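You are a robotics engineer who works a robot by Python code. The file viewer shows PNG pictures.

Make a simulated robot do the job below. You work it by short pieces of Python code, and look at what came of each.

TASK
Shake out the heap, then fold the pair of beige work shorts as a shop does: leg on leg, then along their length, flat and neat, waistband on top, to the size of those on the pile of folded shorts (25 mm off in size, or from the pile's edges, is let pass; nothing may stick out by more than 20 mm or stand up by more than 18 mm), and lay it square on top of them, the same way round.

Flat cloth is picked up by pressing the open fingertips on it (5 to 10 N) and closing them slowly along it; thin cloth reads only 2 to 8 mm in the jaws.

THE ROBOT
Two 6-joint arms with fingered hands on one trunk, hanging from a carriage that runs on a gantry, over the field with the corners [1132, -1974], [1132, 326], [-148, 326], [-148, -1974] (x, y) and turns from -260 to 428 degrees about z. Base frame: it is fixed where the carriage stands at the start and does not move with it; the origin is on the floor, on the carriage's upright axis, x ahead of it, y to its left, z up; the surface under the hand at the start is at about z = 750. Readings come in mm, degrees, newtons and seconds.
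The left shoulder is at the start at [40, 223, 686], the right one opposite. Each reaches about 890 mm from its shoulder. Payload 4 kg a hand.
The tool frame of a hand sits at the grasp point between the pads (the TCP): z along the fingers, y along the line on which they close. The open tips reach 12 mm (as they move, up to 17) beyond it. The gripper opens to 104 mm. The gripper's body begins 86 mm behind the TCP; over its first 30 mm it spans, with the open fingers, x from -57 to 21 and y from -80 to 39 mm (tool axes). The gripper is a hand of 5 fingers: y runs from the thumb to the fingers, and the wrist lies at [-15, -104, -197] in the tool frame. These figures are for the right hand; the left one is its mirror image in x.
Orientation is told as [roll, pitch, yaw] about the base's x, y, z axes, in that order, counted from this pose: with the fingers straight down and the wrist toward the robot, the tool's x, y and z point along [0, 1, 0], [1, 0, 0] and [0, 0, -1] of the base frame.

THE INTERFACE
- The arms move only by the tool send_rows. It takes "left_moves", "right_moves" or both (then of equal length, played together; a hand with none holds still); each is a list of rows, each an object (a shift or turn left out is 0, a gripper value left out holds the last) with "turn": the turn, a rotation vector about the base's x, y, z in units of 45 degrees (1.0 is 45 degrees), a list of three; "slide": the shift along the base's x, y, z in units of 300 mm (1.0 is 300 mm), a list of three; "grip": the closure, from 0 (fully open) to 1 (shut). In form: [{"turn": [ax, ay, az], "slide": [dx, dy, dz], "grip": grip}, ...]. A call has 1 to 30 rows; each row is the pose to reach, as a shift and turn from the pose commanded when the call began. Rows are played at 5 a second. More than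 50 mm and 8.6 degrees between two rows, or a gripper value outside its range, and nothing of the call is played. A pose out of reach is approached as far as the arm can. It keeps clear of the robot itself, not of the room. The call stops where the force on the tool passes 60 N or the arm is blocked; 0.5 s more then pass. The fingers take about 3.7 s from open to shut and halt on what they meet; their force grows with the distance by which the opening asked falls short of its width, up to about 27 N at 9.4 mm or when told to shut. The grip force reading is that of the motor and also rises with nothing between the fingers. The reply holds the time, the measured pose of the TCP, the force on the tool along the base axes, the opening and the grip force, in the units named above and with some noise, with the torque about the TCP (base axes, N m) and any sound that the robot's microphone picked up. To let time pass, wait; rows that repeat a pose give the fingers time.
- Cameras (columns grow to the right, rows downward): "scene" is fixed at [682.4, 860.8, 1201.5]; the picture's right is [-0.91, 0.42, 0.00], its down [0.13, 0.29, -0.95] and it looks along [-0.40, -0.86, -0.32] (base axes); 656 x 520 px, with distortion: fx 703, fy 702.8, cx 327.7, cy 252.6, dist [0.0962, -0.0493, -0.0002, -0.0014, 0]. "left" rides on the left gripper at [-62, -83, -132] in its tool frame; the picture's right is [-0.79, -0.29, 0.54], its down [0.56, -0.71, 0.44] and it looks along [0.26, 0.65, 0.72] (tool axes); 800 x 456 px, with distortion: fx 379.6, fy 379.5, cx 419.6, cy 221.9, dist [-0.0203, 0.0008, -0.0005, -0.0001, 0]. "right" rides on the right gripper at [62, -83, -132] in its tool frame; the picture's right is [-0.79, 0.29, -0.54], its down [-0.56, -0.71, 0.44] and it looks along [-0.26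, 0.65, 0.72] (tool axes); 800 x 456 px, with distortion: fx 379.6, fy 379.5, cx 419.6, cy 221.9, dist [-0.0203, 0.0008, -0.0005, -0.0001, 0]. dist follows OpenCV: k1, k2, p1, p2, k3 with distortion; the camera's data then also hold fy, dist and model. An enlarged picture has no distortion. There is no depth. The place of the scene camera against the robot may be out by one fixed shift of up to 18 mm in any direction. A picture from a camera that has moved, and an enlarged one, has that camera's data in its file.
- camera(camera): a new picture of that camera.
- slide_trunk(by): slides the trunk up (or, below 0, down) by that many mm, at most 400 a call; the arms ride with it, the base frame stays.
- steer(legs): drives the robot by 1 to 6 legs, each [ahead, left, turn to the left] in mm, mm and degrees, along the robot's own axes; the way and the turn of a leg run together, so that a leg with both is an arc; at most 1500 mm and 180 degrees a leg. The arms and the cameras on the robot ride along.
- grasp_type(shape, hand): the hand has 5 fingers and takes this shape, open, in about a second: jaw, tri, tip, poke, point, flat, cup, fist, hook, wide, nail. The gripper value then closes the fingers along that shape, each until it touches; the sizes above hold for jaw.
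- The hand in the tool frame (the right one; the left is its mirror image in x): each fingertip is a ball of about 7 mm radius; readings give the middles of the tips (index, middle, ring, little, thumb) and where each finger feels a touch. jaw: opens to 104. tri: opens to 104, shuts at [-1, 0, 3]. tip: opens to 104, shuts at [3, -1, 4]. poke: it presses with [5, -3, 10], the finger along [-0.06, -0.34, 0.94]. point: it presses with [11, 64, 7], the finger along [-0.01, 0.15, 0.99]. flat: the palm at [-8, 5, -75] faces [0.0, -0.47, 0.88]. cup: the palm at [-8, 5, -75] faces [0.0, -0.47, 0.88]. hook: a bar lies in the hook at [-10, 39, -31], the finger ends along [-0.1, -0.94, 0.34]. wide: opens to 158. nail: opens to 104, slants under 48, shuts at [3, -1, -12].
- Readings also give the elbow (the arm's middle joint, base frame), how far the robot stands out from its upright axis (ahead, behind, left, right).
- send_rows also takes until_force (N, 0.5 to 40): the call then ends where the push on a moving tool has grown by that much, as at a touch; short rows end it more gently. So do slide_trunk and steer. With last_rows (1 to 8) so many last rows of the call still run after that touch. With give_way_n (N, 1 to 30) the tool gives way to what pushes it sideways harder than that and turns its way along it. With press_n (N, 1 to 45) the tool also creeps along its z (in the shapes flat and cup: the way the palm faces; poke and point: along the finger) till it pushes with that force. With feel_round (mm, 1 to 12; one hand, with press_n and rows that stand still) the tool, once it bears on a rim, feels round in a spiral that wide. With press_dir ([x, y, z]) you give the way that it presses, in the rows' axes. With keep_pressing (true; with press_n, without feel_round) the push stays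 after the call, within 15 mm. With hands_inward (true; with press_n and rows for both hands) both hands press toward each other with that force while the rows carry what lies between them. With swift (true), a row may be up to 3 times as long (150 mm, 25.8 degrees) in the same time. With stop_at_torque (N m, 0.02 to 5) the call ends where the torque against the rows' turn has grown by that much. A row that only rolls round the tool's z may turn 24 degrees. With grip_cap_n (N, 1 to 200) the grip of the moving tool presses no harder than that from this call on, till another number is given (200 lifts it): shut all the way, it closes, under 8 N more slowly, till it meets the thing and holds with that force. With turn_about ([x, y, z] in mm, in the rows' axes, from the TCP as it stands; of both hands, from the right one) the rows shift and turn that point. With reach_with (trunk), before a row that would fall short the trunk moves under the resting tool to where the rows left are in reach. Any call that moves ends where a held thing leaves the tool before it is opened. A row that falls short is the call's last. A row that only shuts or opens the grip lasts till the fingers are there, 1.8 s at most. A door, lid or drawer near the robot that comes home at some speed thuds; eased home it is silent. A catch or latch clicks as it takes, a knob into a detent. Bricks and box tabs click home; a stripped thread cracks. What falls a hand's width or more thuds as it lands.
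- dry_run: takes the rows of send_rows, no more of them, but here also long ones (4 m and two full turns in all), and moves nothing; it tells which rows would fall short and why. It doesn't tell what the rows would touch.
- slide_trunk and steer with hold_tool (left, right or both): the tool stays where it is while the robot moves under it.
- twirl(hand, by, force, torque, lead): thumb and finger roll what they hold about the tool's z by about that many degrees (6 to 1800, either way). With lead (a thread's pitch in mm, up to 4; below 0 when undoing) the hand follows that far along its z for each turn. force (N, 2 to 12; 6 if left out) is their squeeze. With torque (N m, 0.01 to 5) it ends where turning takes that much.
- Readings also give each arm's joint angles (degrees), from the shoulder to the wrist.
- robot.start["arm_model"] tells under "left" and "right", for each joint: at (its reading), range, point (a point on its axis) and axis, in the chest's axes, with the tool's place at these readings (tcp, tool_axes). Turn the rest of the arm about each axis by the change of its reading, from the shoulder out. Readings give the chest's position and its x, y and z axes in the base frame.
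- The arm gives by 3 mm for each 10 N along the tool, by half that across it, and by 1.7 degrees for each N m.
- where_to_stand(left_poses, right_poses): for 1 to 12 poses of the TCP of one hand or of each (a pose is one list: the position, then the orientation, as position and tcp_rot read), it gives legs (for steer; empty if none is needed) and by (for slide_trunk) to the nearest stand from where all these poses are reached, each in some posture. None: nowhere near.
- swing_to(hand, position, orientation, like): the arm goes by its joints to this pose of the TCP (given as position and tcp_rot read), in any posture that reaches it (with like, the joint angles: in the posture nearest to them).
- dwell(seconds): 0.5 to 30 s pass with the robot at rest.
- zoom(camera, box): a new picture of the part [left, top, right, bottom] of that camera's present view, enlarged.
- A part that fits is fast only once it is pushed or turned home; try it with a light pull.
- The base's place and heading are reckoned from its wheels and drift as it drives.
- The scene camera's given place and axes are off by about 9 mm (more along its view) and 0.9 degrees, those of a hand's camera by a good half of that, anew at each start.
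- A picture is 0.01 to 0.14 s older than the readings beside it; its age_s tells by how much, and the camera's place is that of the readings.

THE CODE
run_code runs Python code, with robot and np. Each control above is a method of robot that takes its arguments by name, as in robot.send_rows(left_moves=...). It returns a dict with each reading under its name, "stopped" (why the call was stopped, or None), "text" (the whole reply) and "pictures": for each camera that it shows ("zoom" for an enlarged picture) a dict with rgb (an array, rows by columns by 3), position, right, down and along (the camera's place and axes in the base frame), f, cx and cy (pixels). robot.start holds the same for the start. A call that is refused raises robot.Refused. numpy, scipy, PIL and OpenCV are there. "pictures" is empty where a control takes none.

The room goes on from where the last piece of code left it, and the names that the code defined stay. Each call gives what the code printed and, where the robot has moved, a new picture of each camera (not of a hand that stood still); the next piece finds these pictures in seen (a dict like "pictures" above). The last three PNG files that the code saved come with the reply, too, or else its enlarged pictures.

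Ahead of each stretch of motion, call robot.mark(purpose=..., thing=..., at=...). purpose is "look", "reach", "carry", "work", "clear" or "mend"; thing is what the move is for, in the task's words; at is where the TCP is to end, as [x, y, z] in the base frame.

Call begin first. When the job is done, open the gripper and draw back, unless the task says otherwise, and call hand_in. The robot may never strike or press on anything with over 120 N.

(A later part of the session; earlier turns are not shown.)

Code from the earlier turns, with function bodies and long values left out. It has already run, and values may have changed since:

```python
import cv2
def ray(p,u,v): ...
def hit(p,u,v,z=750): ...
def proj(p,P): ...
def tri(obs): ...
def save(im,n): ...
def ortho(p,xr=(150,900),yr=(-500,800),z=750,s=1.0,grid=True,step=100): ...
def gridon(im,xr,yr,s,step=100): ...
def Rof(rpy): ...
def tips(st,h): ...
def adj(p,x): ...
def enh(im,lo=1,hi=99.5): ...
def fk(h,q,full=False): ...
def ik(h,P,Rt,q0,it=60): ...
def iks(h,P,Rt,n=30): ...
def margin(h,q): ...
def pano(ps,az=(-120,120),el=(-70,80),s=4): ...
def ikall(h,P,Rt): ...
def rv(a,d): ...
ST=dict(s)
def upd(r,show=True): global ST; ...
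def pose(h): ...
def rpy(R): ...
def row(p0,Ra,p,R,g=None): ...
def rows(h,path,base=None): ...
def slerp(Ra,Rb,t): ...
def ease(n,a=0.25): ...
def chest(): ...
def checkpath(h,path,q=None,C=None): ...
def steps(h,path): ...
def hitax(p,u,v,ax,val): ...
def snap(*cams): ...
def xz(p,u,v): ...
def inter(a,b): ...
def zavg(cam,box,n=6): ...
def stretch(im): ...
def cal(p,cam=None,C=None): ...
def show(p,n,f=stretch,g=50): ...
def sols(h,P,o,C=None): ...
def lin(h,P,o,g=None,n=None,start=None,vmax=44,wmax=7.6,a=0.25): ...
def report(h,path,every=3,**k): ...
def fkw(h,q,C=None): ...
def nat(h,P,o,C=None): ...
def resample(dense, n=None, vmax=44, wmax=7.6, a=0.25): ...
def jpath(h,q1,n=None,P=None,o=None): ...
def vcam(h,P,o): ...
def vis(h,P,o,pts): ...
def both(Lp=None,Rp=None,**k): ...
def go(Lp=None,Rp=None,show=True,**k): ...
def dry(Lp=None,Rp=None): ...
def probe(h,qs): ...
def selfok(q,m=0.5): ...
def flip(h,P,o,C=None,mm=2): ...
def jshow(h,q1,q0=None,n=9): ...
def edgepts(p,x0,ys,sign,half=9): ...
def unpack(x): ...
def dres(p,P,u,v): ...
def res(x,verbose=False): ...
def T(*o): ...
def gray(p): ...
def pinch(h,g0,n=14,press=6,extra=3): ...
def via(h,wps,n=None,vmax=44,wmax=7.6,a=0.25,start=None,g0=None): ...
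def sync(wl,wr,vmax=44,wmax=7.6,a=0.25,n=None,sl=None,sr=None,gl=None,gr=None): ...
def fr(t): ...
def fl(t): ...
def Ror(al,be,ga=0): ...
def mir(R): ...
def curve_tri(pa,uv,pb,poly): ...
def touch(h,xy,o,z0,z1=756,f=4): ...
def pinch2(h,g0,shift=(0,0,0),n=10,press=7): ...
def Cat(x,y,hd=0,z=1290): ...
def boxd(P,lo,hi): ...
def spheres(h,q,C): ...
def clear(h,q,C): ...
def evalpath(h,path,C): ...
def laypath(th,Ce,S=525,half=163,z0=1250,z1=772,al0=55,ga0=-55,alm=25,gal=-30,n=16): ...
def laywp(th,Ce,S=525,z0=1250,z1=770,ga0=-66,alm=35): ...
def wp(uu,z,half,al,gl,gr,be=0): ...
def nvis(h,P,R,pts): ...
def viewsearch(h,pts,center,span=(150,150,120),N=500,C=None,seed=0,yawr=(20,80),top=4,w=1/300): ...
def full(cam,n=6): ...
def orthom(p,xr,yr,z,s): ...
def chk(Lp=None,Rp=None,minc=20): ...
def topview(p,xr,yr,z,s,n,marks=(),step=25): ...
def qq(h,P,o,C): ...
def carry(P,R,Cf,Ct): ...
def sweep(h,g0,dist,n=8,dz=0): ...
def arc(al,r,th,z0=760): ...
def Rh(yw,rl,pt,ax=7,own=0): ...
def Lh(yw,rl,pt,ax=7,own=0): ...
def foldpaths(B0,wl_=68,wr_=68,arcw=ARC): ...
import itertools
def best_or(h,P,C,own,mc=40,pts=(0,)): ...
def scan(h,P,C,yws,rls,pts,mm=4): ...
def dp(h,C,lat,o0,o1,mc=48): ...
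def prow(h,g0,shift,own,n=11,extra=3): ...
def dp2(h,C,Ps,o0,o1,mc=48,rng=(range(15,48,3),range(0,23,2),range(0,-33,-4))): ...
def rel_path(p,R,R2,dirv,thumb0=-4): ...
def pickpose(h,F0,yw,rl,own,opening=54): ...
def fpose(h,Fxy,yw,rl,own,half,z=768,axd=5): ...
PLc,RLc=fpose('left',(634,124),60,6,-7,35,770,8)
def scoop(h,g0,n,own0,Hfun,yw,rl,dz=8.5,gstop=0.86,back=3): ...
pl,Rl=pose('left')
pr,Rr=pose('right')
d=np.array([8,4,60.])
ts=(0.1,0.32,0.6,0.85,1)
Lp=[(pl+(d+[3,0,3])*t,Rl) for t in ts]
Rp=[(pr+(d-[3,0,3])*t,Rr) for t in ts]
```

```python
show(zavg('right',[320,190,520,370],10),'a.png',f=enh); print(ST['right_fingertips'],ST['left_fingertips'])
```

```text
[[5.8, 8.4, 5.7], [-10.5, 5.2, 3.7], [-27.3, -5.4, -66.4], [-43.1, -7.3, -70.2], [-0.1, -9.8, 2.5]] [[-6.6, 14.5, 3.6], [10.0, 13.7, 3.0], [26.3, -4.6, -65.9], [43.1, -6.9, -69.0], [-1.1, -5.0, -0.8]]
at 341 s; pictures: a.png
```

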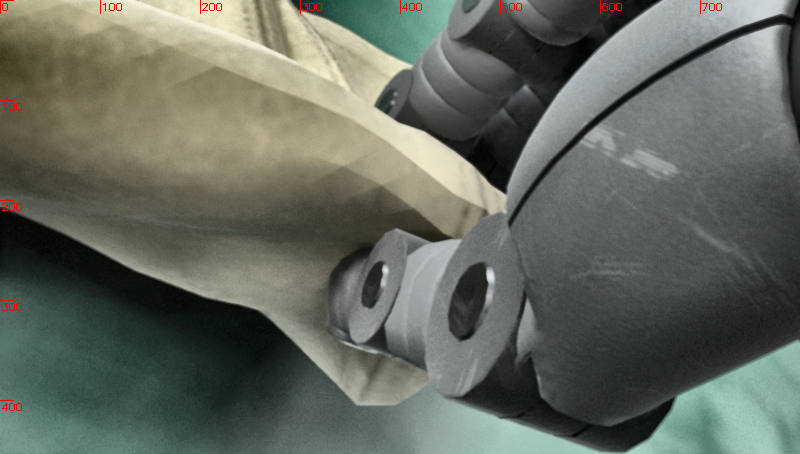

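```python
SC=np.array([696,875,1193.])
def camclear(h,q,C):
    S=spheres(h,q,C); return float((np.linalg.norm(S[:,:3]-SC,axis=1)-S[:,3]).min()-50)
def uv_(th): a=np.radians(th); return np.array([np.cos(a),np.sin(a),0]),np.array([-np.sin(a),np.cos(a),0])
U9,V9=uv_(9); K9=np.array([344,660,0.])
FL=K9+U9*23-V9*32.6+[0,0,794]; FR=K9+U9*43-V9*242.8+[0,0,796]; print(FL,FR)
LAY=[(275,275),(255,238),(228,198),(198,170),(155,143),(108,104),(60,60),(25,27),(0,2)]
def layposes(oR,oL):
    wl=[];wr=[]
    for (d,hh),a,b in zip(LAY,oR,oL):
        k=min(1,d/200)
        wl.append((FL+U9*d+[0,0,hh],Lh(b[0],b[1],0,ax=9,own=b[2]))); wr.append((FR+U9*(d-20*max(0,(d-198)/77))+[0,0,hh-20*max(0,(d-198)/77)],Rh(a[0],a[1],0,ax=9,own=a[2])))
    return wl,wr
def firstok(h,P,C,cands,mm=5):
    F=Rh if h=='right' else Lh
    for o in cands:
        q=flip(h,P,F(o[0],o[1],0,ax=9,own=o[2]),C,mm=mm)
        if q is not None and q[4]<0 and selfok(q,2): return o,round(camclear(h,q,C))
cR=sorted(itertools.product(range(10,60,4),(4,8,12,16,20),(-17,-25,-33,-41)),key=lambda o:o[0]+0.8*o[1]-0.4*o[2])
cL=sorted(itertools.product(range(34,70,4),(0,6,12),(-18,-26,-34,-42)),key=lambda o:abs(o[0]-56)+0.5*abs(o[1]-6)-0.4*o[2])
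wl,wr=layposes([(0,0,0)]*9,[(0,0,0)]*9)
for C_ in((40,322,22),(0,322,18),(-40,322,16),(0,322,24)):
    C=Cat(*C_); print(C_)
    print('  R',[firstok('right',wr[i][0],C,cR) for i in(0,3,5,8)]); print('  L',[firstok('left',wl[i][0],C,cL) for i in(0,3,5,8)])
```

```text
[371.8 631.4 794. ] [424.5 426.9 796. ]
(40, 322, 22)
  R [((34, 4, -17), 333), ((26, 4, -33), 382), ((10, 20, -33), 455), ((14, 20, -17), 541)]
  L [((54, 6, -18), 39), ((54, 6, -18), 133), ((54, 6, -18), 240), ((54, 6, -18), 382)]
(0, 322, 18)
  R [((22, 4, -41), 354), ((10, 16, -41), 400), ((10, 20, -33), 455), ((14, 20, -17), 541)]
  L [((54, 6, -18), 45), ((54, 6, -18), 133), ((54, 6, -18), 240), ((54, 6, -18), 382)]
(-40, 322, 16)
  R [((26, 8, -17), 339), ((18, 4, -41), 390), ((10, 16, -33), 452), ((14, 20, -17), 541)]
  L [((54, 0, -26), 68), ((54, 6, -18), 133), ((54, 6, -18), 240), ((54, 6, -18), 382)]
(0, 322, 24)
  R [((34, 4, -17), 333), ((22, 4, -41), 390), ((10, 16, -41), 458), ((10, 20, -25), 548)]
  L [((54, 0, -18), 64), ((54, 6, -18), 133), ((54, 6, -18), 240), ((54, 6, -18), 382)]
at 341 s; pictures: none, as the robot has not moved
```

```python
Cp=Cat(0,322,20)
oRs=[(26,8,-34),(26,9,-34),(25,10,-33),(24,11,-32),(23,12,-30),(23,12,-27),(23,12,-23),(23,12,-19),(23,12,-17)]
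oLs=[(48,4,-32),(49,4,-31),(50,5,-29),(52,5,-27),(54,6,-25),(55,6,-23),(56,6,-21),(57,6,-19),(57,6,-18)]
wlL,wrL=layposes(oRs,oLs)
LpL,RpL=sync(wlL[1:],wrL[1:],vmax=26,sl=wlL[0],sr=wrL[0]); print(len(LpL),evalpath('left',[wlL[0]]+LpL,Cp),evalpath('right',[wrL[0]]+RpL,Cp))
print([qq('right',*w,Cp) for w in wrL]); print([round(camclear('left',flip('left',*w,Cp),Cp)) for w in wlL[:3]])
def hang(c,th,z,oR,oL):
    u,v=uv_(th); c=np.array([c[0],c[1],0.])
    return (c+v*105.5+[0,0,z],Lh(oL[0],oL[1],0,ax=th,own=oL[2])),(c-v*105.5+[0,0,z-20],Rh(oR[0],oR[1],0,ax=th,own=oR[2]))
C=chest()
seq=[hang((655,45),5,900,(0,4,-22),(58,6,-22)),hang((660,55),3,975,(3,5,-28),(57,6,-26)),hang((660,65),0,1040,(7,6,-33),(55,5,-30)),hang((655,72),-8,1069,(14,8,-35),(52,4,-32)),hang((645,72),-18,1069,(22,8,-35),(48,4,-32))]
for l,r in seq: print(l[0].round(0),qq('left',*l,C),r[0].round(0),qq('right',*r,C))
hl,hr=[carry(*w,C,Cp) for w in seq[-1]]; print(hl[0],hr[0])
```

```text
19 ([858.0, 191.0, 240.0, 78.0], 32, 36) ([432.0, 213.0, 267.0, 77.0], 9, 89)
[([30, 3, 89, -151, 52, 163], 432), ([25, 3, 89, -148, 48, 160], 435), ([20, 2, 91, -148, 46, 159], 440), ([16, 1, 93, -149, 45, 160], 440), ([9, 0, 99, -150, 46, 161], 441), ([1, -2, 103, -152, 45, 159], 447), ([-6, -4, 104, -153, 43, 157], 458), ([-11, -6, 104, -155, 43, 156], 468), ([-14, -7, 103, -155, 41, 154], 477)]
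[75, 101, 133]
[646. 150. 900.] ([-10, 9, 119, -150, 53, 163], 362) [664. -60. 880.] ([17, 0, 80, -134, 56, 129], 77)
[654. 160. 975.] None [666. -50. 955.] ([18, 1, 89, -132, 61, 134], 79)
[ 660.  170. 1040.] None [ 660.  -40. 1020.] ([19, 2, 97, -129, 64, 139], 84)
[ 670.  176. 1069.] None [ 640.  -32. 1049.] ([18, 4, 103, -127, 66, 144], 100)
[ 678.  172. 1069.] None [ 612.  -28. 1049.] ([14, 6, 109, -127, 65, 148], 130)
[ 386.5  620.4 1069. ] [ 513.3  451.7 1049. ]
at 341 s; pictures: none, as the robot has not moved
```

```python
C=chest()
for c,th,z in(((655,45),5,900),((660,50),3,975),((660,55),0,1040),((655,55),-8,1069),((645,50),-18,1069),((680,30),-18,1069)):
    u,v=uv_(th); P=np.array([c[0],c[1],z])+v*105.5; ok=[]
    for o in itertools.product(range(40,90,5),(0,6,12),(-18,-26,-34,-42)):
        q=flip('left',P,Lh(o[0],o[1],0,ax=th,own=o[2]),C,mm=5)
        if q is not None and q[4]<0 and q[6]>0 and selfok(q,2): ok.append(o)
    ok.sort(key=lambda o:abs(o[0]-56)+0.7*abs(o[1]-6)+0.5*abs(o[2]+26)); print(c,th,z,ok[:6])
```

```text
(655, 45) 5 900 [(55, 6, -26), (60, 6, -26), (55, 6, -34), (55, 12, -26), (60, 6, -18), (60, 6, -34)]
(660, 50) 3 975 [(60, 6, -34), (55, 6, -42), (65, 6, -26), (60, 6, -42), (60, 0, -34), (60, 12, -34)]
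(660, 55) 0 1040 [(70, 6, -26), (60, 12, -42), (65, 6, -42), (65, 12, -34), (70, 6, -34), (70, 0, -26)]
(655, 55) -8 1069 [(65, 6, -26), (60, 6, -42), (60, 12, -34), (65, 6, -34), (55, 12, -42), (65, 12, -26)]
(645, 50) -18 1069 [(55, 6, -26), (60, 6, -26), (55, 6, -34), (55, 0, -26), (55, 12, -26), (60, 6, -18)]
(680, 30) -18 1069 [(55, 6, -26), (60, 6, -26), (55, 6, -18), (55, 6, -34), (55, 0, -26), (55, 12, -26)]
at 341 s; pictures: none, as the robot has not moved
```

```python
seq=[hang((655,42),6,900,(-1,4,-22),(58,6,-26)),hang((660,48),5,975,(2,5,-28),(63,6,-33)),hang((660,52),3,1035,(6,6,-32),(70,6,-35)),hang((655,54),-6,1069,(13,8,-34),(66,6,-35)),hang((645,50),-18,1072,(22,8,-34),(56,5,-32))]
Lp,Rp=sync([s[0] for s in seq],[s[1] for s in seq],vmax=28,wmax=4.5)
print([round(np.linalg.norm(a[0]-b[0])) for a,b in zip(Lp,Rp)])
if chk(Lp,Rp):
    robot.mark(purpose='carry',thing='folded beige shorts',at=Rp[-1][0].round(0).tolist())
    go(Lp,Rp)
```

```text
[213, 212, 212, 212, 212, 212, 212, 212, 212, 211, 212, 212, 212]
left 13 rows; max err 0.0, min margin 9 end q [  10.   28.    0.  120. -117.   62.  161.]
   clearance post/beam/shelf/bench [350. 182. 162. 116.]
right 13 rows; max err 0.0, min margin 23 end q [  17.   10.    0.  107. -125.   66.  149.]
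   clearance post/beam/shelf/bench [ 66. 238. 269. 110.]
every row is in reach
t 343.6 stopped: None
  left [677.0, 150.7, 1072.1] [-5.1, -32.1, -73.8] F [-0.2, 0.1, -1.2] open 9.9 gf 26.5 q [  10.   28.    0.  120. -117.   62.  161.]
  right [612.5, -49.9, 1052.1] [7.8, -34.1, 4.4] F [0.7, 0.5, -1.2] open 0.0 gf 26.8 q [  17.   10.    0.  106. -124.   66.  148.]
  base [208.4, 314.3, -35.1] chest [211.2, 317.3, 1290.0]
  > left joints allow a turn about the tool's z of: [80.0, 0.0]
  > right joints allow a turn about the tool's z of: [10.0, -90.0]
at 344 s; pictures: scene, right, left
```

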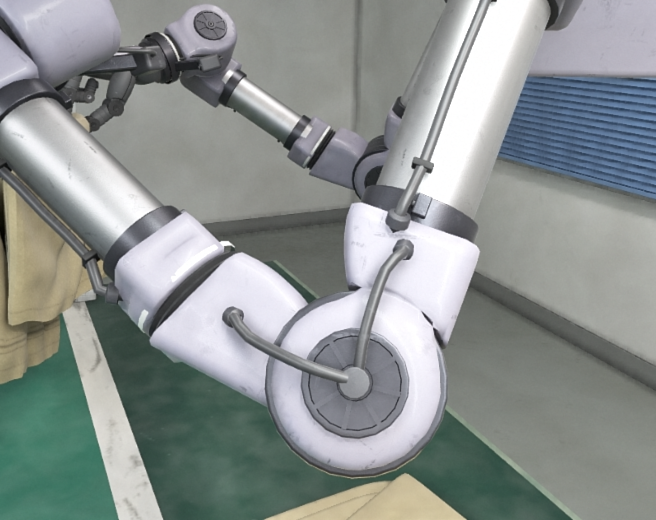

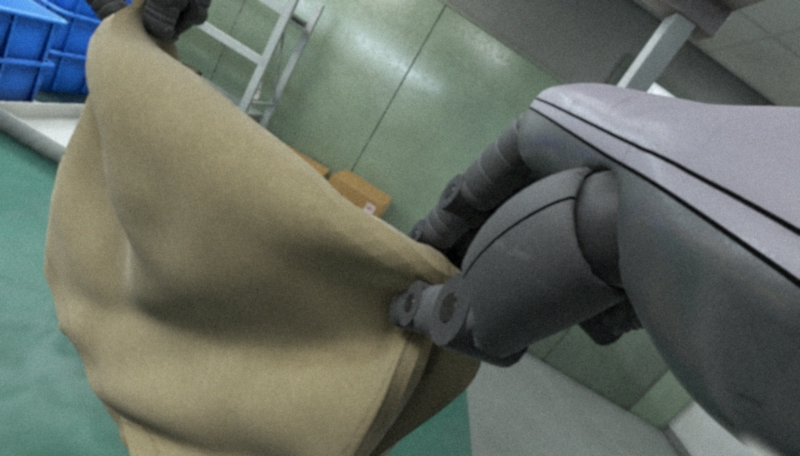

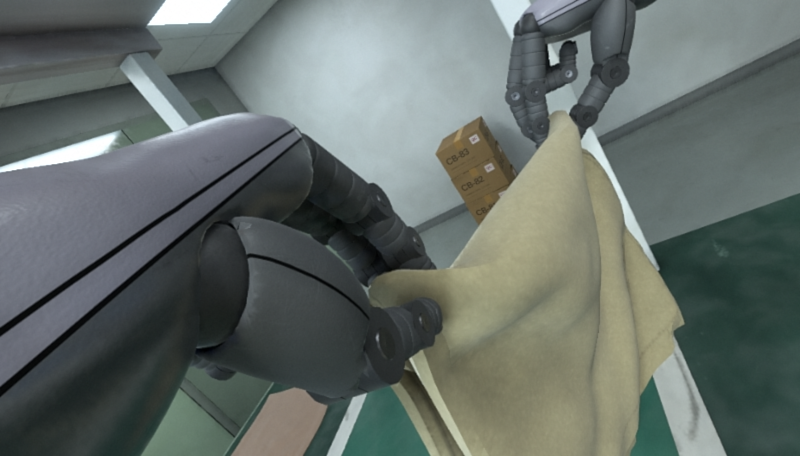

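```python
show(zavg('left',[480,80,720,456],8),'a.png'); show(zavg('right',[300,200,560,456],8),'b.png',f=enh); show(zavg('scene',[0,60,200,400],6),'c.png'); print(ST['right_fingertips'])
```

```text
[[5.8, 8.4, 5.7], [-10.5, 5.2, 3.7], [-27.3, -5.4, -66.4], [-43.1, -7.3, -70.2], [-0.1, -9.8, 2.5]]
at 346 s; pictures: a.png, b.png, c.png
```

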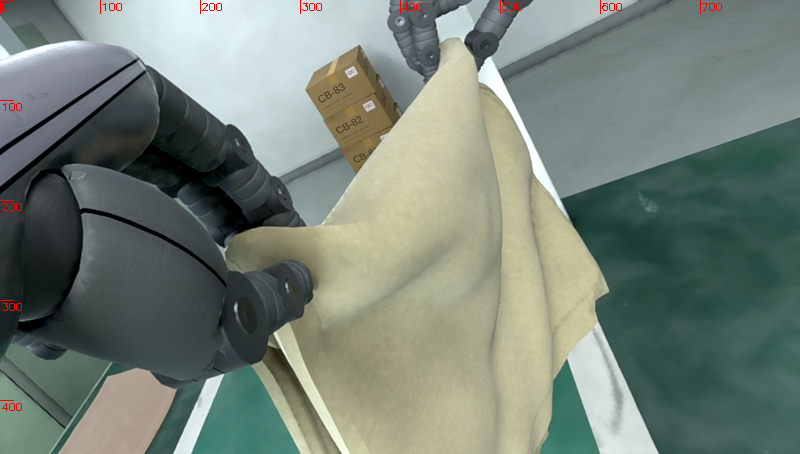

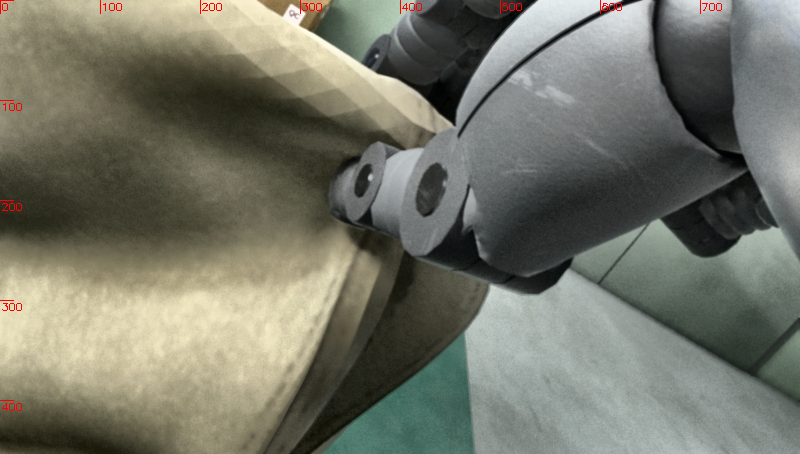

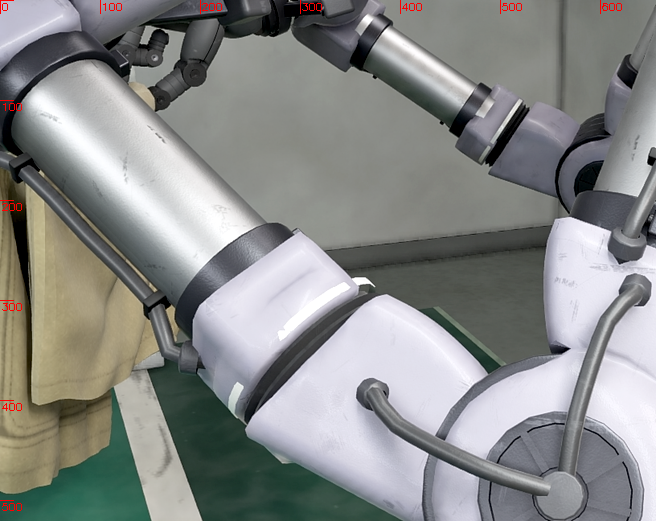

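```python
def legs_to(wps):
    x,y,hd=ST['robot x, y, heading']; out=[]
    for X,Y,H in wps:
        a=np.radians(hd); d=np.array([[np.cos(a),np.sin(a)],[-np.sin(a),np.cos(a)]])@np.array([X-x,Y-y]); t=np.radians(H-hd)
        if abs(t)>1e-4: d=np.linalg.solve(np.array([[np.sin(t),-(1-np.cos(t))],[1-np.cos(t),np.sin(t)]])/t,d)
        out.append([float(d[0]),float(d[1]),float(H-hd)]); x,y,hd=X,Y,H
    return out
ql=np.array(ST['left_joint angles']);qr=np.array(ST['right_joint angles'])
for t in np.linspace(0,1,7):
    Ct=Cat(208-208*t,316,-35+55*t); print(np.round(clear('left',ql,Ct)),round(camclear('left',ql,Ct)),np.round(clear('right',qr,Ct)))
lg=legs_to([(104,312,-7.5),(0,320,20)]); print(lg)
```

```text
[368. 182. 163. 178.] 289 [113. 250. 272. 156.]
[444. 182. 201. 178.] 294 [110. 237. 268. 156.]
[523. 183. 238. 178.] 257 [129. 228. 266. 156.]
[603. 197. 238. 178.] 221 [175. 223. 266. 156.]
[682. 228. 247. 178.] 226 [238. 222. 266. 156.]
[762. 248. 276. 178.] 273 [311. 223. 266. 156.]
[843. 282. 299. 178.] 295 [392. 229. 267. 156.]
[[-97.37180420446947, -40.456339703571714, 27.6], [-103.50153944201665, 19.460866021083014, 27.5]]
at 346 s; pictures: none, as the robot has not moved
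```

```python
robot.mark(purpose='carry',thing='folded beige shorts',at=[570,440,1052])
upd(robot.steer(legs=lg))
```

```text
t 349.2 stopped: None
  left [407.8, 604.8, 1071.9] [-5.4, -31.8, -19.3] F [0.1, -0.3, -1.5] open 9.3 gf 27.1 q [  10.   28.    0.  120. -117.   63.  161.]
  right [532.9, 435.2, 1052.0] [7.9, -34.1, 58.9] F [0.1, 1.0, -1.2] open 0.0 gf 26.9 q [  17.   10.    0.  106. -124.   66.  148.]
  base [-0.7, 321.4, 19.7] chest [0.7, 322.5, 1290.0]
at 349 s; pictures: scene, right, left
```

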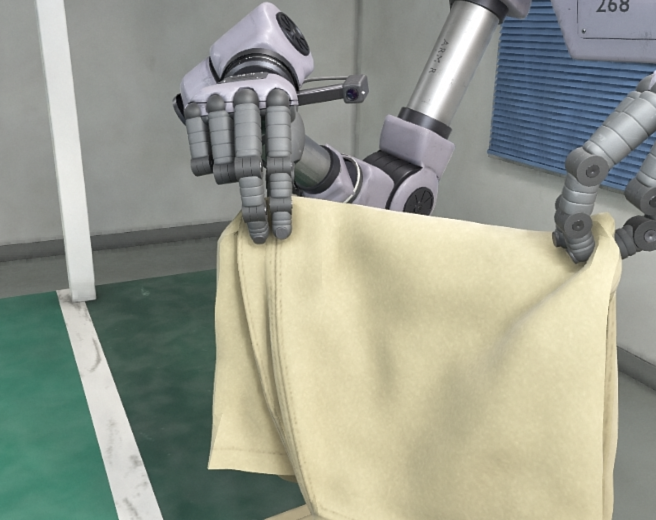

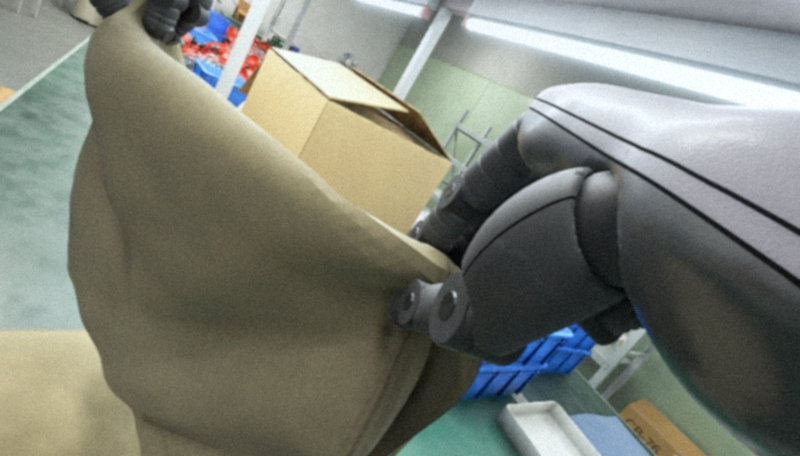

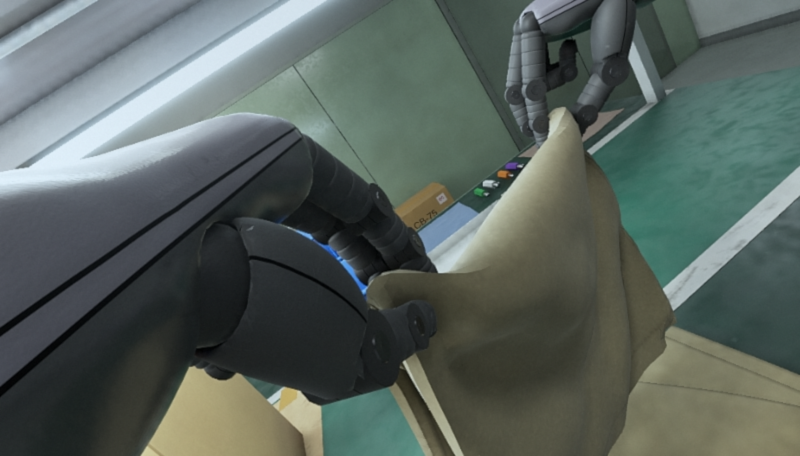

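```python
PS23=full('scene'); PL23=full('left'); PR23=full('right')
im=stretch(PS23['rgb']).copy()
for h in('left','right'):
    for u_,v_ in proj(cal(PS23),tips(ST,h)): cv2.circle(im,(int(round(u_)),int(round(v_))),2,(255,0,0),-1)
save(cv2.resize(im[100:320,150:656],None,fx=1.6,fy=1.6,interpolation=cv2.INTER_CUBIC),'a.png')
print(proj(cal(PS23),tips(ST,'right')).round(0),proj(cal(PS23),tips(ST,'left')).round(0))
PILE=np.array([(386,391,778),(344,660,778),(604,702,778),(633,519,778),(595,510,778),(387,390,778),(584,409,772)],float)
def overlay(p,n):
    im=stretch(p['rgb']).copy(); P=PILE[[0,1,2,3,4,5,6]]
    for a,b in zip(P,P[1:]):
        pts=a+(b-a)*np.linspace(0,1,25)[:,None]; c=cal(p); ok=(pts-c['position'])@c['along']>30
        for u_,v_ in proj(c,pts[ok]):
            if 0<=u_<im.shape[1] and 0<=v_<im.shape[0]: cv2.circle(im,(int(u_),int(v_)),1,(255,0,0),-1)
    for X in(603,639):
        pts=np.array([(X,y,751.) for y in range(-280,1000,20)]); c=cal(p); ok=(pts-c['position'])@c['along']>30
        for u_,v_ in proj(c,pts[ok]):
            if 0<=u_<im.shape[1] and 0<=v_<im.shape[0]: cv2.circle(im,(int(u_),int(v_)),1,(0,0,255),-1)
    save(im,n)
overlay(PL23,'b.png'); overlay(PR23,'c.png')
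```

```text
[[280. 231.]
 [257. 232.]
 [233. 146.]
 [212. 145.]
 [276. 235.]] [[564. 237.]
 [580. 249.]
 [722. 166.]
 [752. 173.]
 [604. 252.]]
at 356 s; pictures: a.png, b.png, c.png
```

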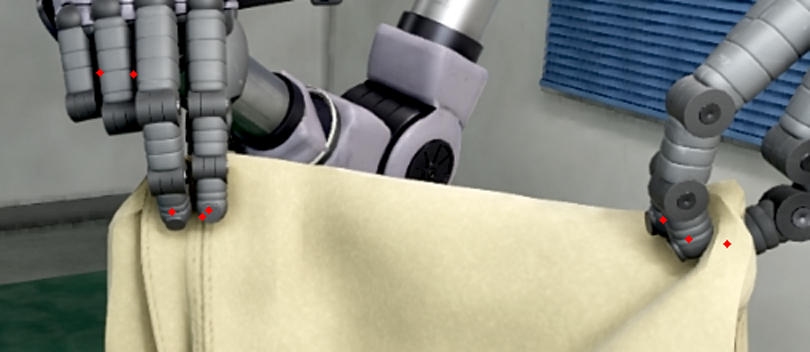

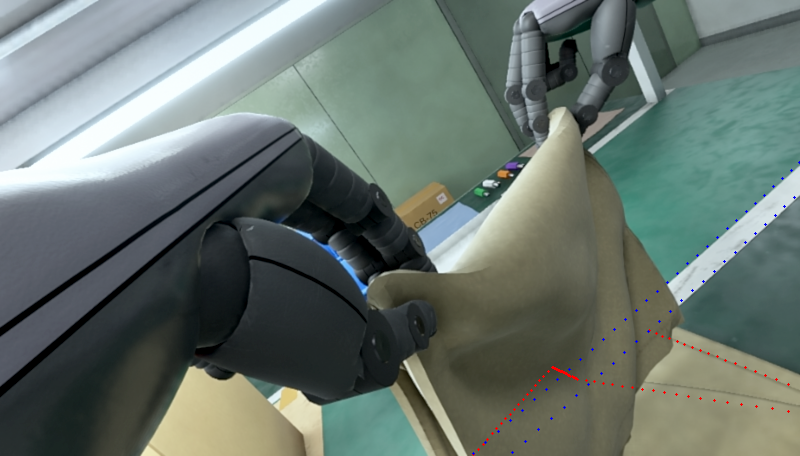

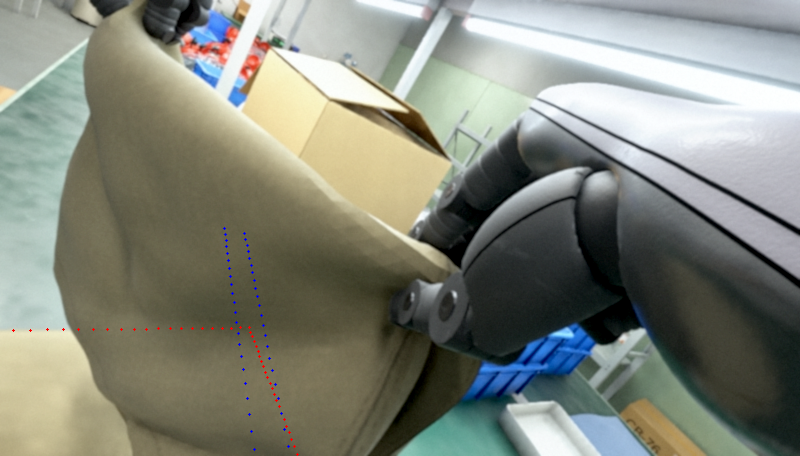

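```python
FL=K9+U9*23-V9*31+[0,0,794]; FR=K9+U9*39-V9*245+[0,0,796]
wlL,wrL=layposes(oRs,oLs); print(wlL[0][0],wrL[0][0])
pl,Rl=pose('left');pr,Rr=pose('right')
cm=((pl+pr)/2+(wlL[0][0]+wrL[0][0])/2)/2; u_,v_=uv_(23)
mid_l=(np.array([*(cm+v_*106)[:2],1071]),slerp(Rl,wlL[0][1],0.5)); mid_r=(np.array([*(cm-v_*106)[:2],1052]),slerp(Rr,wrL[0][1],0.5))
Lp,Rp=sync([mid_l,wlL[0]],[mid_r,wrL[0]],vmax=24,wmax=4,a=0.4)
print([round(np.linalg.norm(a[0]-b[0])) for a,b in zip(Lp,Rp)])
cp=checkpath('left',Lp); print(min(camclear('left',q,chest()) for q,e,m in cp))
if chk(Lp,Rp):
    robot.mark(purpose='carry',thing='folded beige shorts',at=FR.round(0).tolist())
    go(Lp,Rp)
```

```text
[ 643.2  676.  1069. ] [ 672.7  464.  1051. ]
[212, 212, 212, 212, 212, 213, 213, 213, 213, 213, 214, 214, 214, 215, 215]
74.08090724935457
left 15 rows; max err 0.0, min margin 12 end q [  57.    9.    0.   37. -108.   72.  105.]
   clearance post/beam/shelf/bench [846. 191. 240. 177.]
right 15 rows; max err 0.0, min margin 10 end q [  29.    3.    0.   90. -151.   52.  162.]
   clearance post/beam/shelf/bench [394. 213. 266. 156.]
every row is in reach
t 363.2 stopped: None
  left [642.8, 676.1, 1069.0] [-4.2, -31.9, -38.6] F [-0.2, -0.4, -1.0] open 9.3 gf 27.3 q [  57.    9.    0.   37. -108.   72.  106.]
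  right [672.4, 464.8, 1051.2] [8.1, -34.1, 35.1] F [0.0, 1.4, -1.1] open 0.0 gf 26.4 q [  29.    3.    0.   90. -150.   52.  162.]
  base [-1.0, 321.4, 19.7] chest [0.5, 322.6, 1290.0]
  > left joints allow a turn about the tool's z of: [10.0, -40.0]
  > right joints allow a turn about the tool's z of: [0.0, -160.0]
at 363 s; pictures: scene, right, left
```

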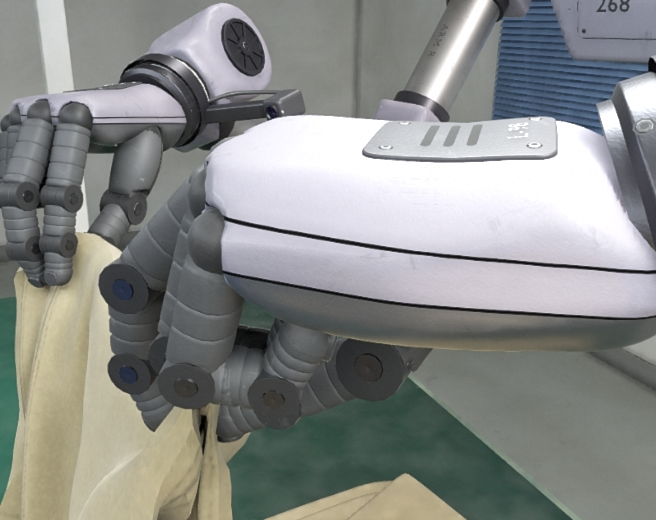

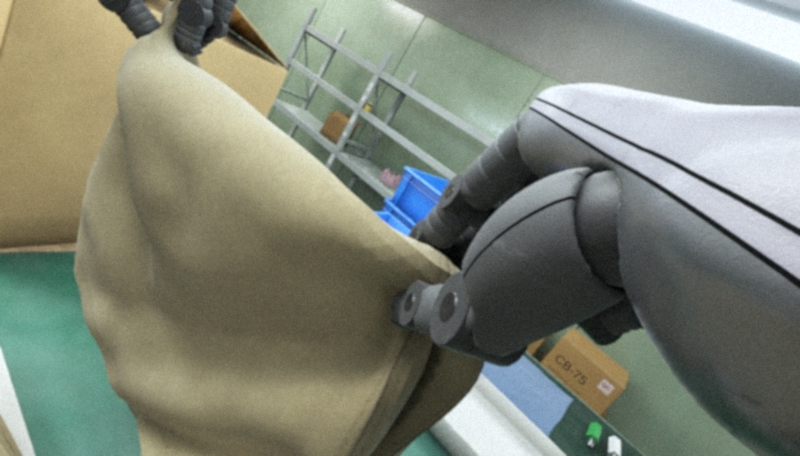

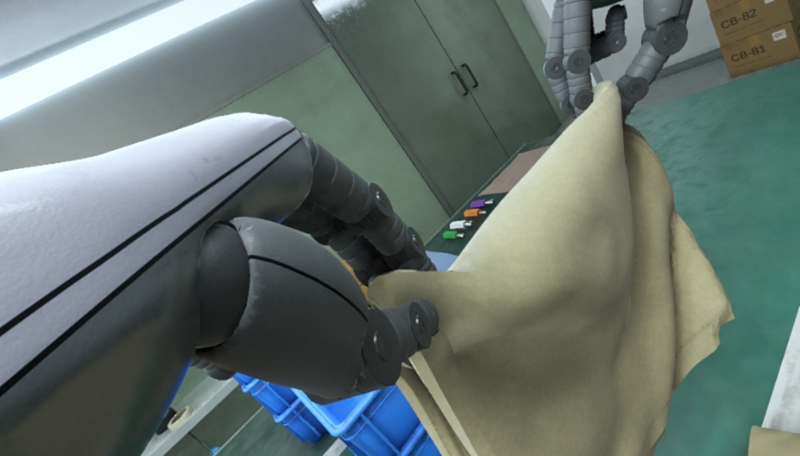

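```python
print(T((PS23,208,468),(PL23,681,322)),T((PS23,208,468),(PL23,668,345)))
# pose at the time of PS23
pl23=np.array([407.8,604.8,1071.9]); pr23=np.array([532.9,435.2,1052.0]); v_=(pl23-pr23)*[1,1,0]; v_/=np.linalg.norm(v_); u_=np.array([v_[1],-v_[0],0])
X=np.array(T((PS23,208,468),(PL23,681,322))[0]); print('corner rel right TCP along,lat,z',(X-pr23)@u_,(X-pr23)@v_,X[2]-pr23[2])
ZL24=zavg('left',[600,150,800,456],8); show(ZL24,'a.png')
def planehit(p,uv,P,n):
    c=cal(p); a=hit(c,uv[0],uv[1],c['position'][2]-100)-c['position']; return c['position']+a*((P-c['position'])@n)/(a@n)
for uv in[(208,468),(295,474),(218,238),(243,198),(400,213),(560,232),(606,213),(620,260),(617,440),(315,515)]:
    X=planehit(PS23,uv,pr23,u_); print(uv,round((X-pr23)@v_),round(X[2]-pr23[2]))
```

```text
([560.0, 378.0, 807.0], [22.7, 22.7]) ([558.0, 403.0, 813.0], [34.2, 34.2])
corner rel right TCP along,lat,z -12.145196318502434 -62.118791089210966 -245.0
(208, 468) -68 -218
(295, 474) 16 -195
(218, 238) -48 -15
(243, 198) -25 18
(400, 213) 94 24
(560, 232) 190 26
(606, 213) 212 40
(620, 260) 222 15
(617, 440) 234 -92
(315, 515) 34 -225
at 364 s; pictures: a.png
```

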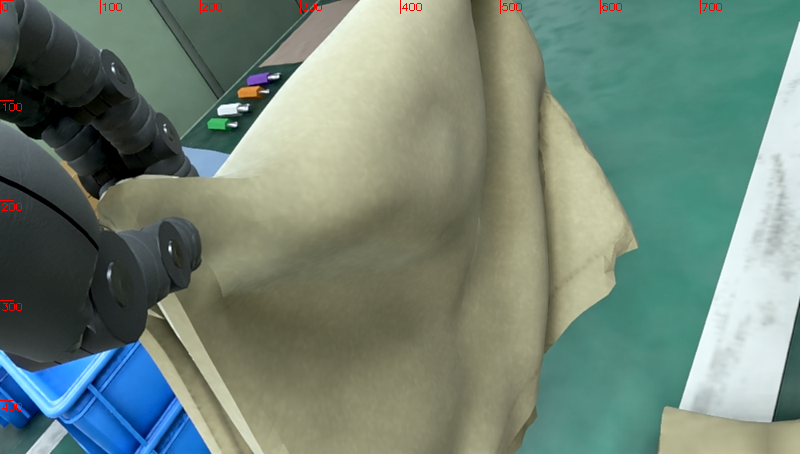

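```python
def rayframe(p,uv,P,u_,v_):
    c=cal(p); a=hit(c,uv[0],uv[1],c['position'][2]-100)-c['position']; a/=np.linalg.norm(a)
    for s in np.arange(200,800,15):
        X=c['position']+a*s-P
        if 140<np.linalg.norm(X)<260 and X[2]<-110: print('   ',round(X@u_),round(X@v_),round(X[2]),'dist',round(np.linalg.norm(X)))
print('scene corner'); rayframe(PS23,(208,468),pr23,u_,v_)
print('left corner now'); rayframe(ZL24,(637,247),pose('right')[0],U9,V9)
print('left hem mid'); rayframe(ZL24,(548,350),pose('right')[0],U9,V9)
```

```text
scene corner
    115 27 -113 dist 164
    106 20 -122 dist 162
    96 12 -130 dist 162
    87 4 -139 dist 164
    77 -4 -147 dist 167
    68 -12 -156 dist 171
    59 -19 -165 dist 176
    49 -27 -173 dist 182
    40 -35 -182 dist 190
    30 -43 -191 dist 198
    21 -51 -199 dist 207
    11 -58 -208 dist 216
    2 -66 -217 dist 227
    -8 -74 -225 dist 237
    -17 -82 -234 dist 248
    -27 -90 -243 dist 260
left corner now
    -59 87 -118 dist 158
    -56 77 -129 dist 160
    -52 67 -140 dist 163
    -49 57 -150 dist 168
    -45 47 -161 dist 174
    -42 38 -172 dist 181
    -38 28 -183 dist 189
    -35 18 -194 dist 198
    -31 8 -205 dist 207
    -28 -2 -215 dist 217
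    -24 -11 -226 dist 228
    -21 -21 -237 dist 239
    -17 -31 -248 dist 250
left hem mid
    -39 142 -114 dist 186
    -34 134 -126 dist 187
    -29 127 -138 dist 189
    -24 119 -149 dist 192
    -18 111 -161 dist 197
    -13 104 -173 dist 202
    -8 96 -185 dist 208
    -3 88 -197 dist 215
    2 80 -208 dist 223
    7 73 -220 dist 232
    12 65 -232 dist 241
    17 57 -244 dist 251
at 364 s; pictures: none, as the robot has not moved
```

```python
LAY2=[(292,990,18),(270,946,16),(243,927,12),(200,924,8),(158,919,3),(105,888,0),(55,851,-2),(26,824,-2),(12,808,-2)]
oR2=[(26,8,-32),(25,10,-31),(24,11,-30),(23,12,-29),(23,12,-28),(23,12,-25),(23,12,-21),(23,12,-18),(23,12,-17)]
oL2=[(48,3,-33),(50,4,-30),(51,5,-28),(53,5,-26),(54,6,-24),(55,6,-22),(56,6,-20),(57,6,-18),(57,6,-18)]
def lp2(d,z,dl,a,b):
    l=FL+U9*d; l[2]=z+dl; r=FR+U9*(d-max(dl,0)); r[2]=z
    return (l,Lh(b[0],b[1],0,ax=9,own=b[2])),(r,Rh(a[0],a[1],0,ax=9,own=a[2]))
W2=[lp2(*w,a,b) for w,a,b in zip(LAY2,oR2,oL2)]
for l,r in W2: print(l[0].round(0),qq('left',*l,chest()),r[0].round(0),qq('right',*r,chest()),round(np.linalg.norm(l[0]-r[0])))
Lp,Rp=sync([w[0] for w in W2[:3]],[w[1] for w in W2[:3]],vmax=18,wmax=4,a=0.25)
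if chk(Lp,Rp):
    robot.mark(purpose='carry',thing='folded beige shorts',at=FR.round(0).tolist())
    go(Lp,Rp)
```

```text
[ 660.  679. 1008.] ([61, 8, 17, -103, 66, 88], 900) [691. 467. 990.] ([29, 2, 79, -147, 44, 155], 435) 215
[638. 675. 962.] ([59, 8, 14, -104, 67, 84], 894) [672. 464. 946.] ([24, 2, 78, -143, 40, 152], 437) 215
[612. 671. 939.] ([52, 9, 25, -106, 71, 89], 889) [649. 460. 927.] ([20, 1, 81, -144, 40, 153], 441) 214
[569. 664. 932.] ([42, 11, 43, -109, 75, 98], 880) [610. 454. 924.] ([14, 1, 90, -148, 43, 158], 439) 214
[528. 658. 922.] ([35, 13, 55, -109, 79, 103], 872) [574. 448. 919.] ([8, 0, 97, -150, 45, 160], 440) 214
[475. 649. 888.] ([25, 15, 65, -108, 79, 104], 865) [525. 441. 888.] ([0, -2, 102, -152, 46, 159], 447) 215
[426. 642. 849.] ([17, 16, 71, -107, 79, 102], 861) [475. 433. 851.] ([-7, -5, 105, -154, 46, 158], 458) 215
[397. 637. 822.] ([12, 17, 73, -108, 78, 100], 859) [447. 428. 824.] ([-11, -6, 105, -155, 45, 156], 467) 215
[383. 635. 806.] ([10, 17, 73, -107, 77, 98], 859) [433. 426. 808.] ([-13, -7, 104, -155, 43, 155], 472) 215
left 11 rows; max err 0.0, min margin 9 end q [  52.    9.    0.   25. -106.   71.   89.]
   clearance post/beam/shelf/bench [889. 195. 245. 190.]
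right 11 rows; max err 0.0, min margin 10 end q [  20.    1.    0.   81. -144.   40.  153.]
   clearance post/beam/shelf/bench [433. 217. 272. 159.]
every row is in reach
t 366.9 stopped: None
  left [611.9, 671.4, 939.0] [-4.6, -28.1, -42.6] F [-0.4, -0.3, -0.2] open 9.1 gf 27.3 q [  52.    9.    0.   24. -106.   71.   88.]
  right [649.1, 460.5, 926.7] [11.0, -30.0, 32.9] F [0.6, 1.0, -0.7] open 0.0 gf 27.0 q [  20.    1.    0.   81. -144.   40.  154.]
  base [-1.0, 321.4, 19.7] chest [0.6, 322.6, 1290.0]
  > left joints allow a turn about the tool's z of: [10.0, -50.0]
  > right joints allow a turn about the tool's z of: [10.0, -160.0]
at 367 s; pictures: scene, right, left
```

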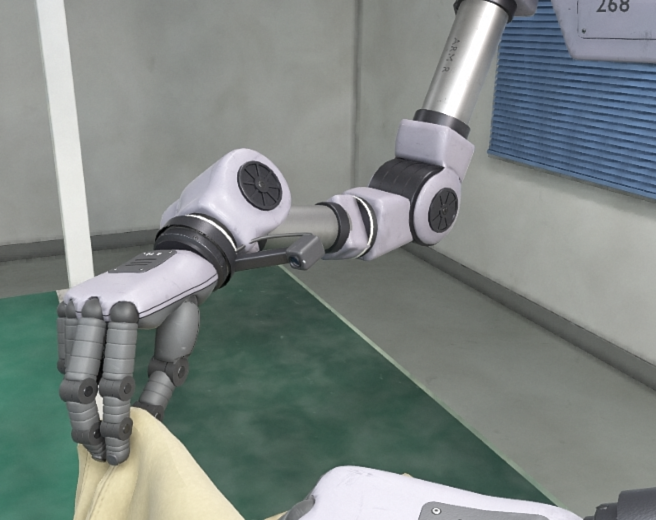

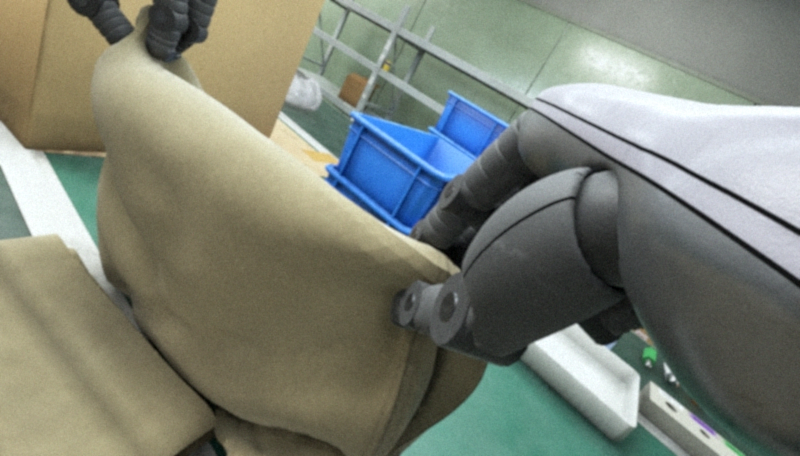

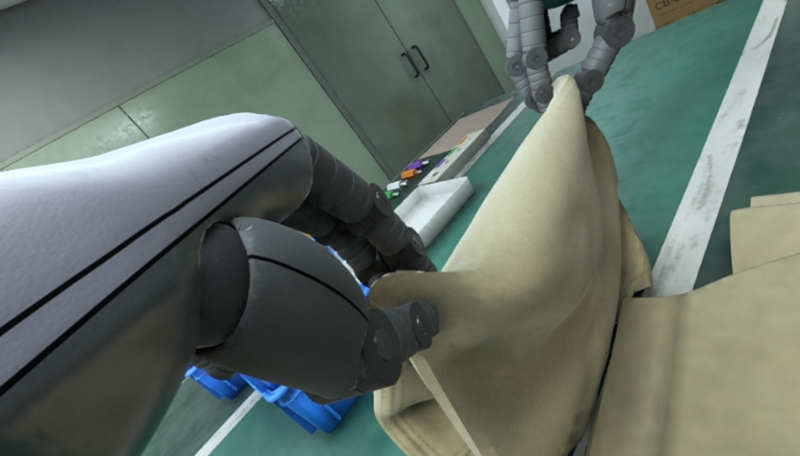

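```python
Lp,Rp=sync([w[0] for w in W2[3:5]],[w[1] for w in W2[3:5]],vmax=16,wmax=4,a=0.25)
if chk(Lp,Rp):
    go(Lp,Rp); show(zavg('left',[540,120,800,380],6),'a.png')
```

```text
left 7 rows; max err 0.0, min margin 26 end q [  35.   13.    0.   55. -109.   79.  103.]
   clearance post/beam/shelf/bench [872. 310. 358. 187.]
right 7 rows; max err 0.0, min margin 12 end q [   8.   -0.    0.   97. -150.   45.  160.]
   clearance post/beam/shelf/bench [439. 328. 357. 136.]
every row is in reach
t 369.6 stopped: None
  left [527.2, 657.2, 922.4] [-5.8, -24.3, -44.7] F [0.0, -0.1, 0.0] open 9.1 gf 27.3 q [  34.   13.    0.   56. -109.   79.  103.]
  right [573.6, 447.5, 919.2] [12.0, -28.0, 32.0] F [0.5, 1.1, -1.1] open 0.0 gf 27.1 q [   8.   -0.    0.   97. -150.   46.  160.]
  base [-1.0, 321.4, 19.7] chest [0.6, 322.6, 1290.0]
  > left joints allow a turn about the tool's z of: [50.0, -50.0]
  > right joints allow a turn about the tool's z of: [0.0, -150.0]
at 370 s; pictures: scene, right, left, a.png
```

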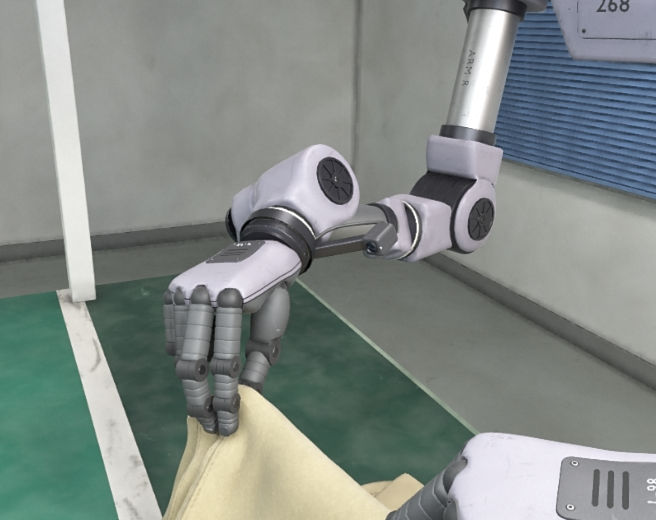

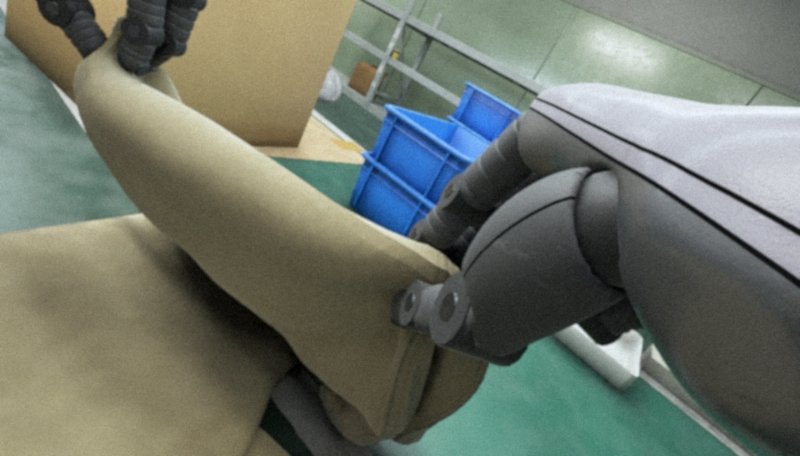

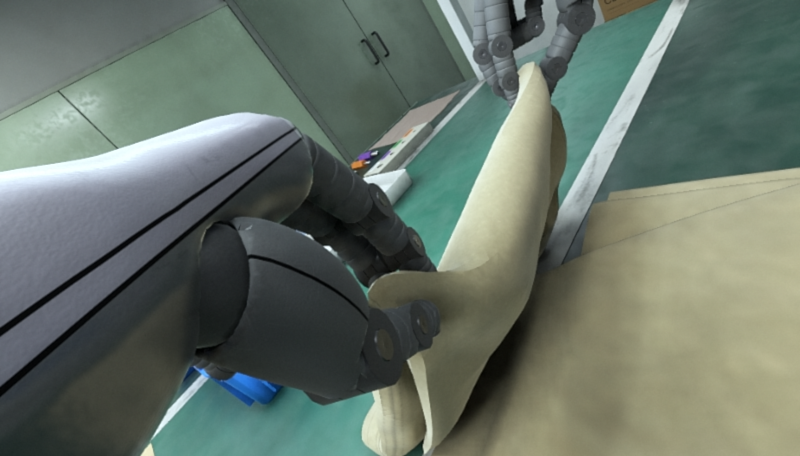

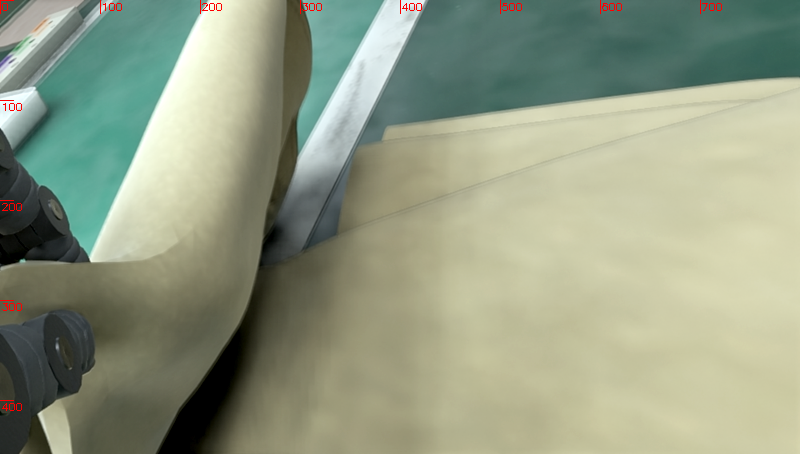

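```python
show(zavg('right',[240,300,520,456],6),'a.png',f=enh)
Lp,Rp=sync([w[0] for w in W2[5:]],[w[1] for w in W2[5:]],vmax=18,wmax=4,a=0.25)
if chk(Lp,Rp):
    go(Lp,Rp)
```

```text
left 13 rows; max err 0.0, min margin 36 end q [  10.   17.    0.   73. -107.   77.   98.]
   clearance post/beam/shelf/bench [859. 337. 369.  88.]
right 13 rows; max err 0.0, min margin 9 end q [ -13.   -7.    0.  104. -155.   43.  155.]
   clearance post/beam/shelf/bench [440. 347. 357.  87.]
every row is in reach
t 375.6 stopped: None
  left [384.8, 635.4, 806.6] [-6.5, -17.9, -48.1] F [2.1, 0.6, 3.1] open 8.9 gf 26.9 q [  10.   17.    0.   72. -107.   77.   98.]
  right [434.6, 426.3, 809.7] [11.7, -17.3, 32.0] F [2.2, 1.4, 1.9] open 0.0 gf 26.8 q [ -13.   -7.    0.  105. -155.   43.  155.]
  base [-0.9, 321.5, 19.7] chest [1.3, 322.7, 1290.1]
  > left joints allow a turn about the tool's z of: [70.0, -50.0]
  > right joints allow a turn about the tool's z of: [0.0, -140.0]
at 376 s; pictures: scene, right, left, a.png
```

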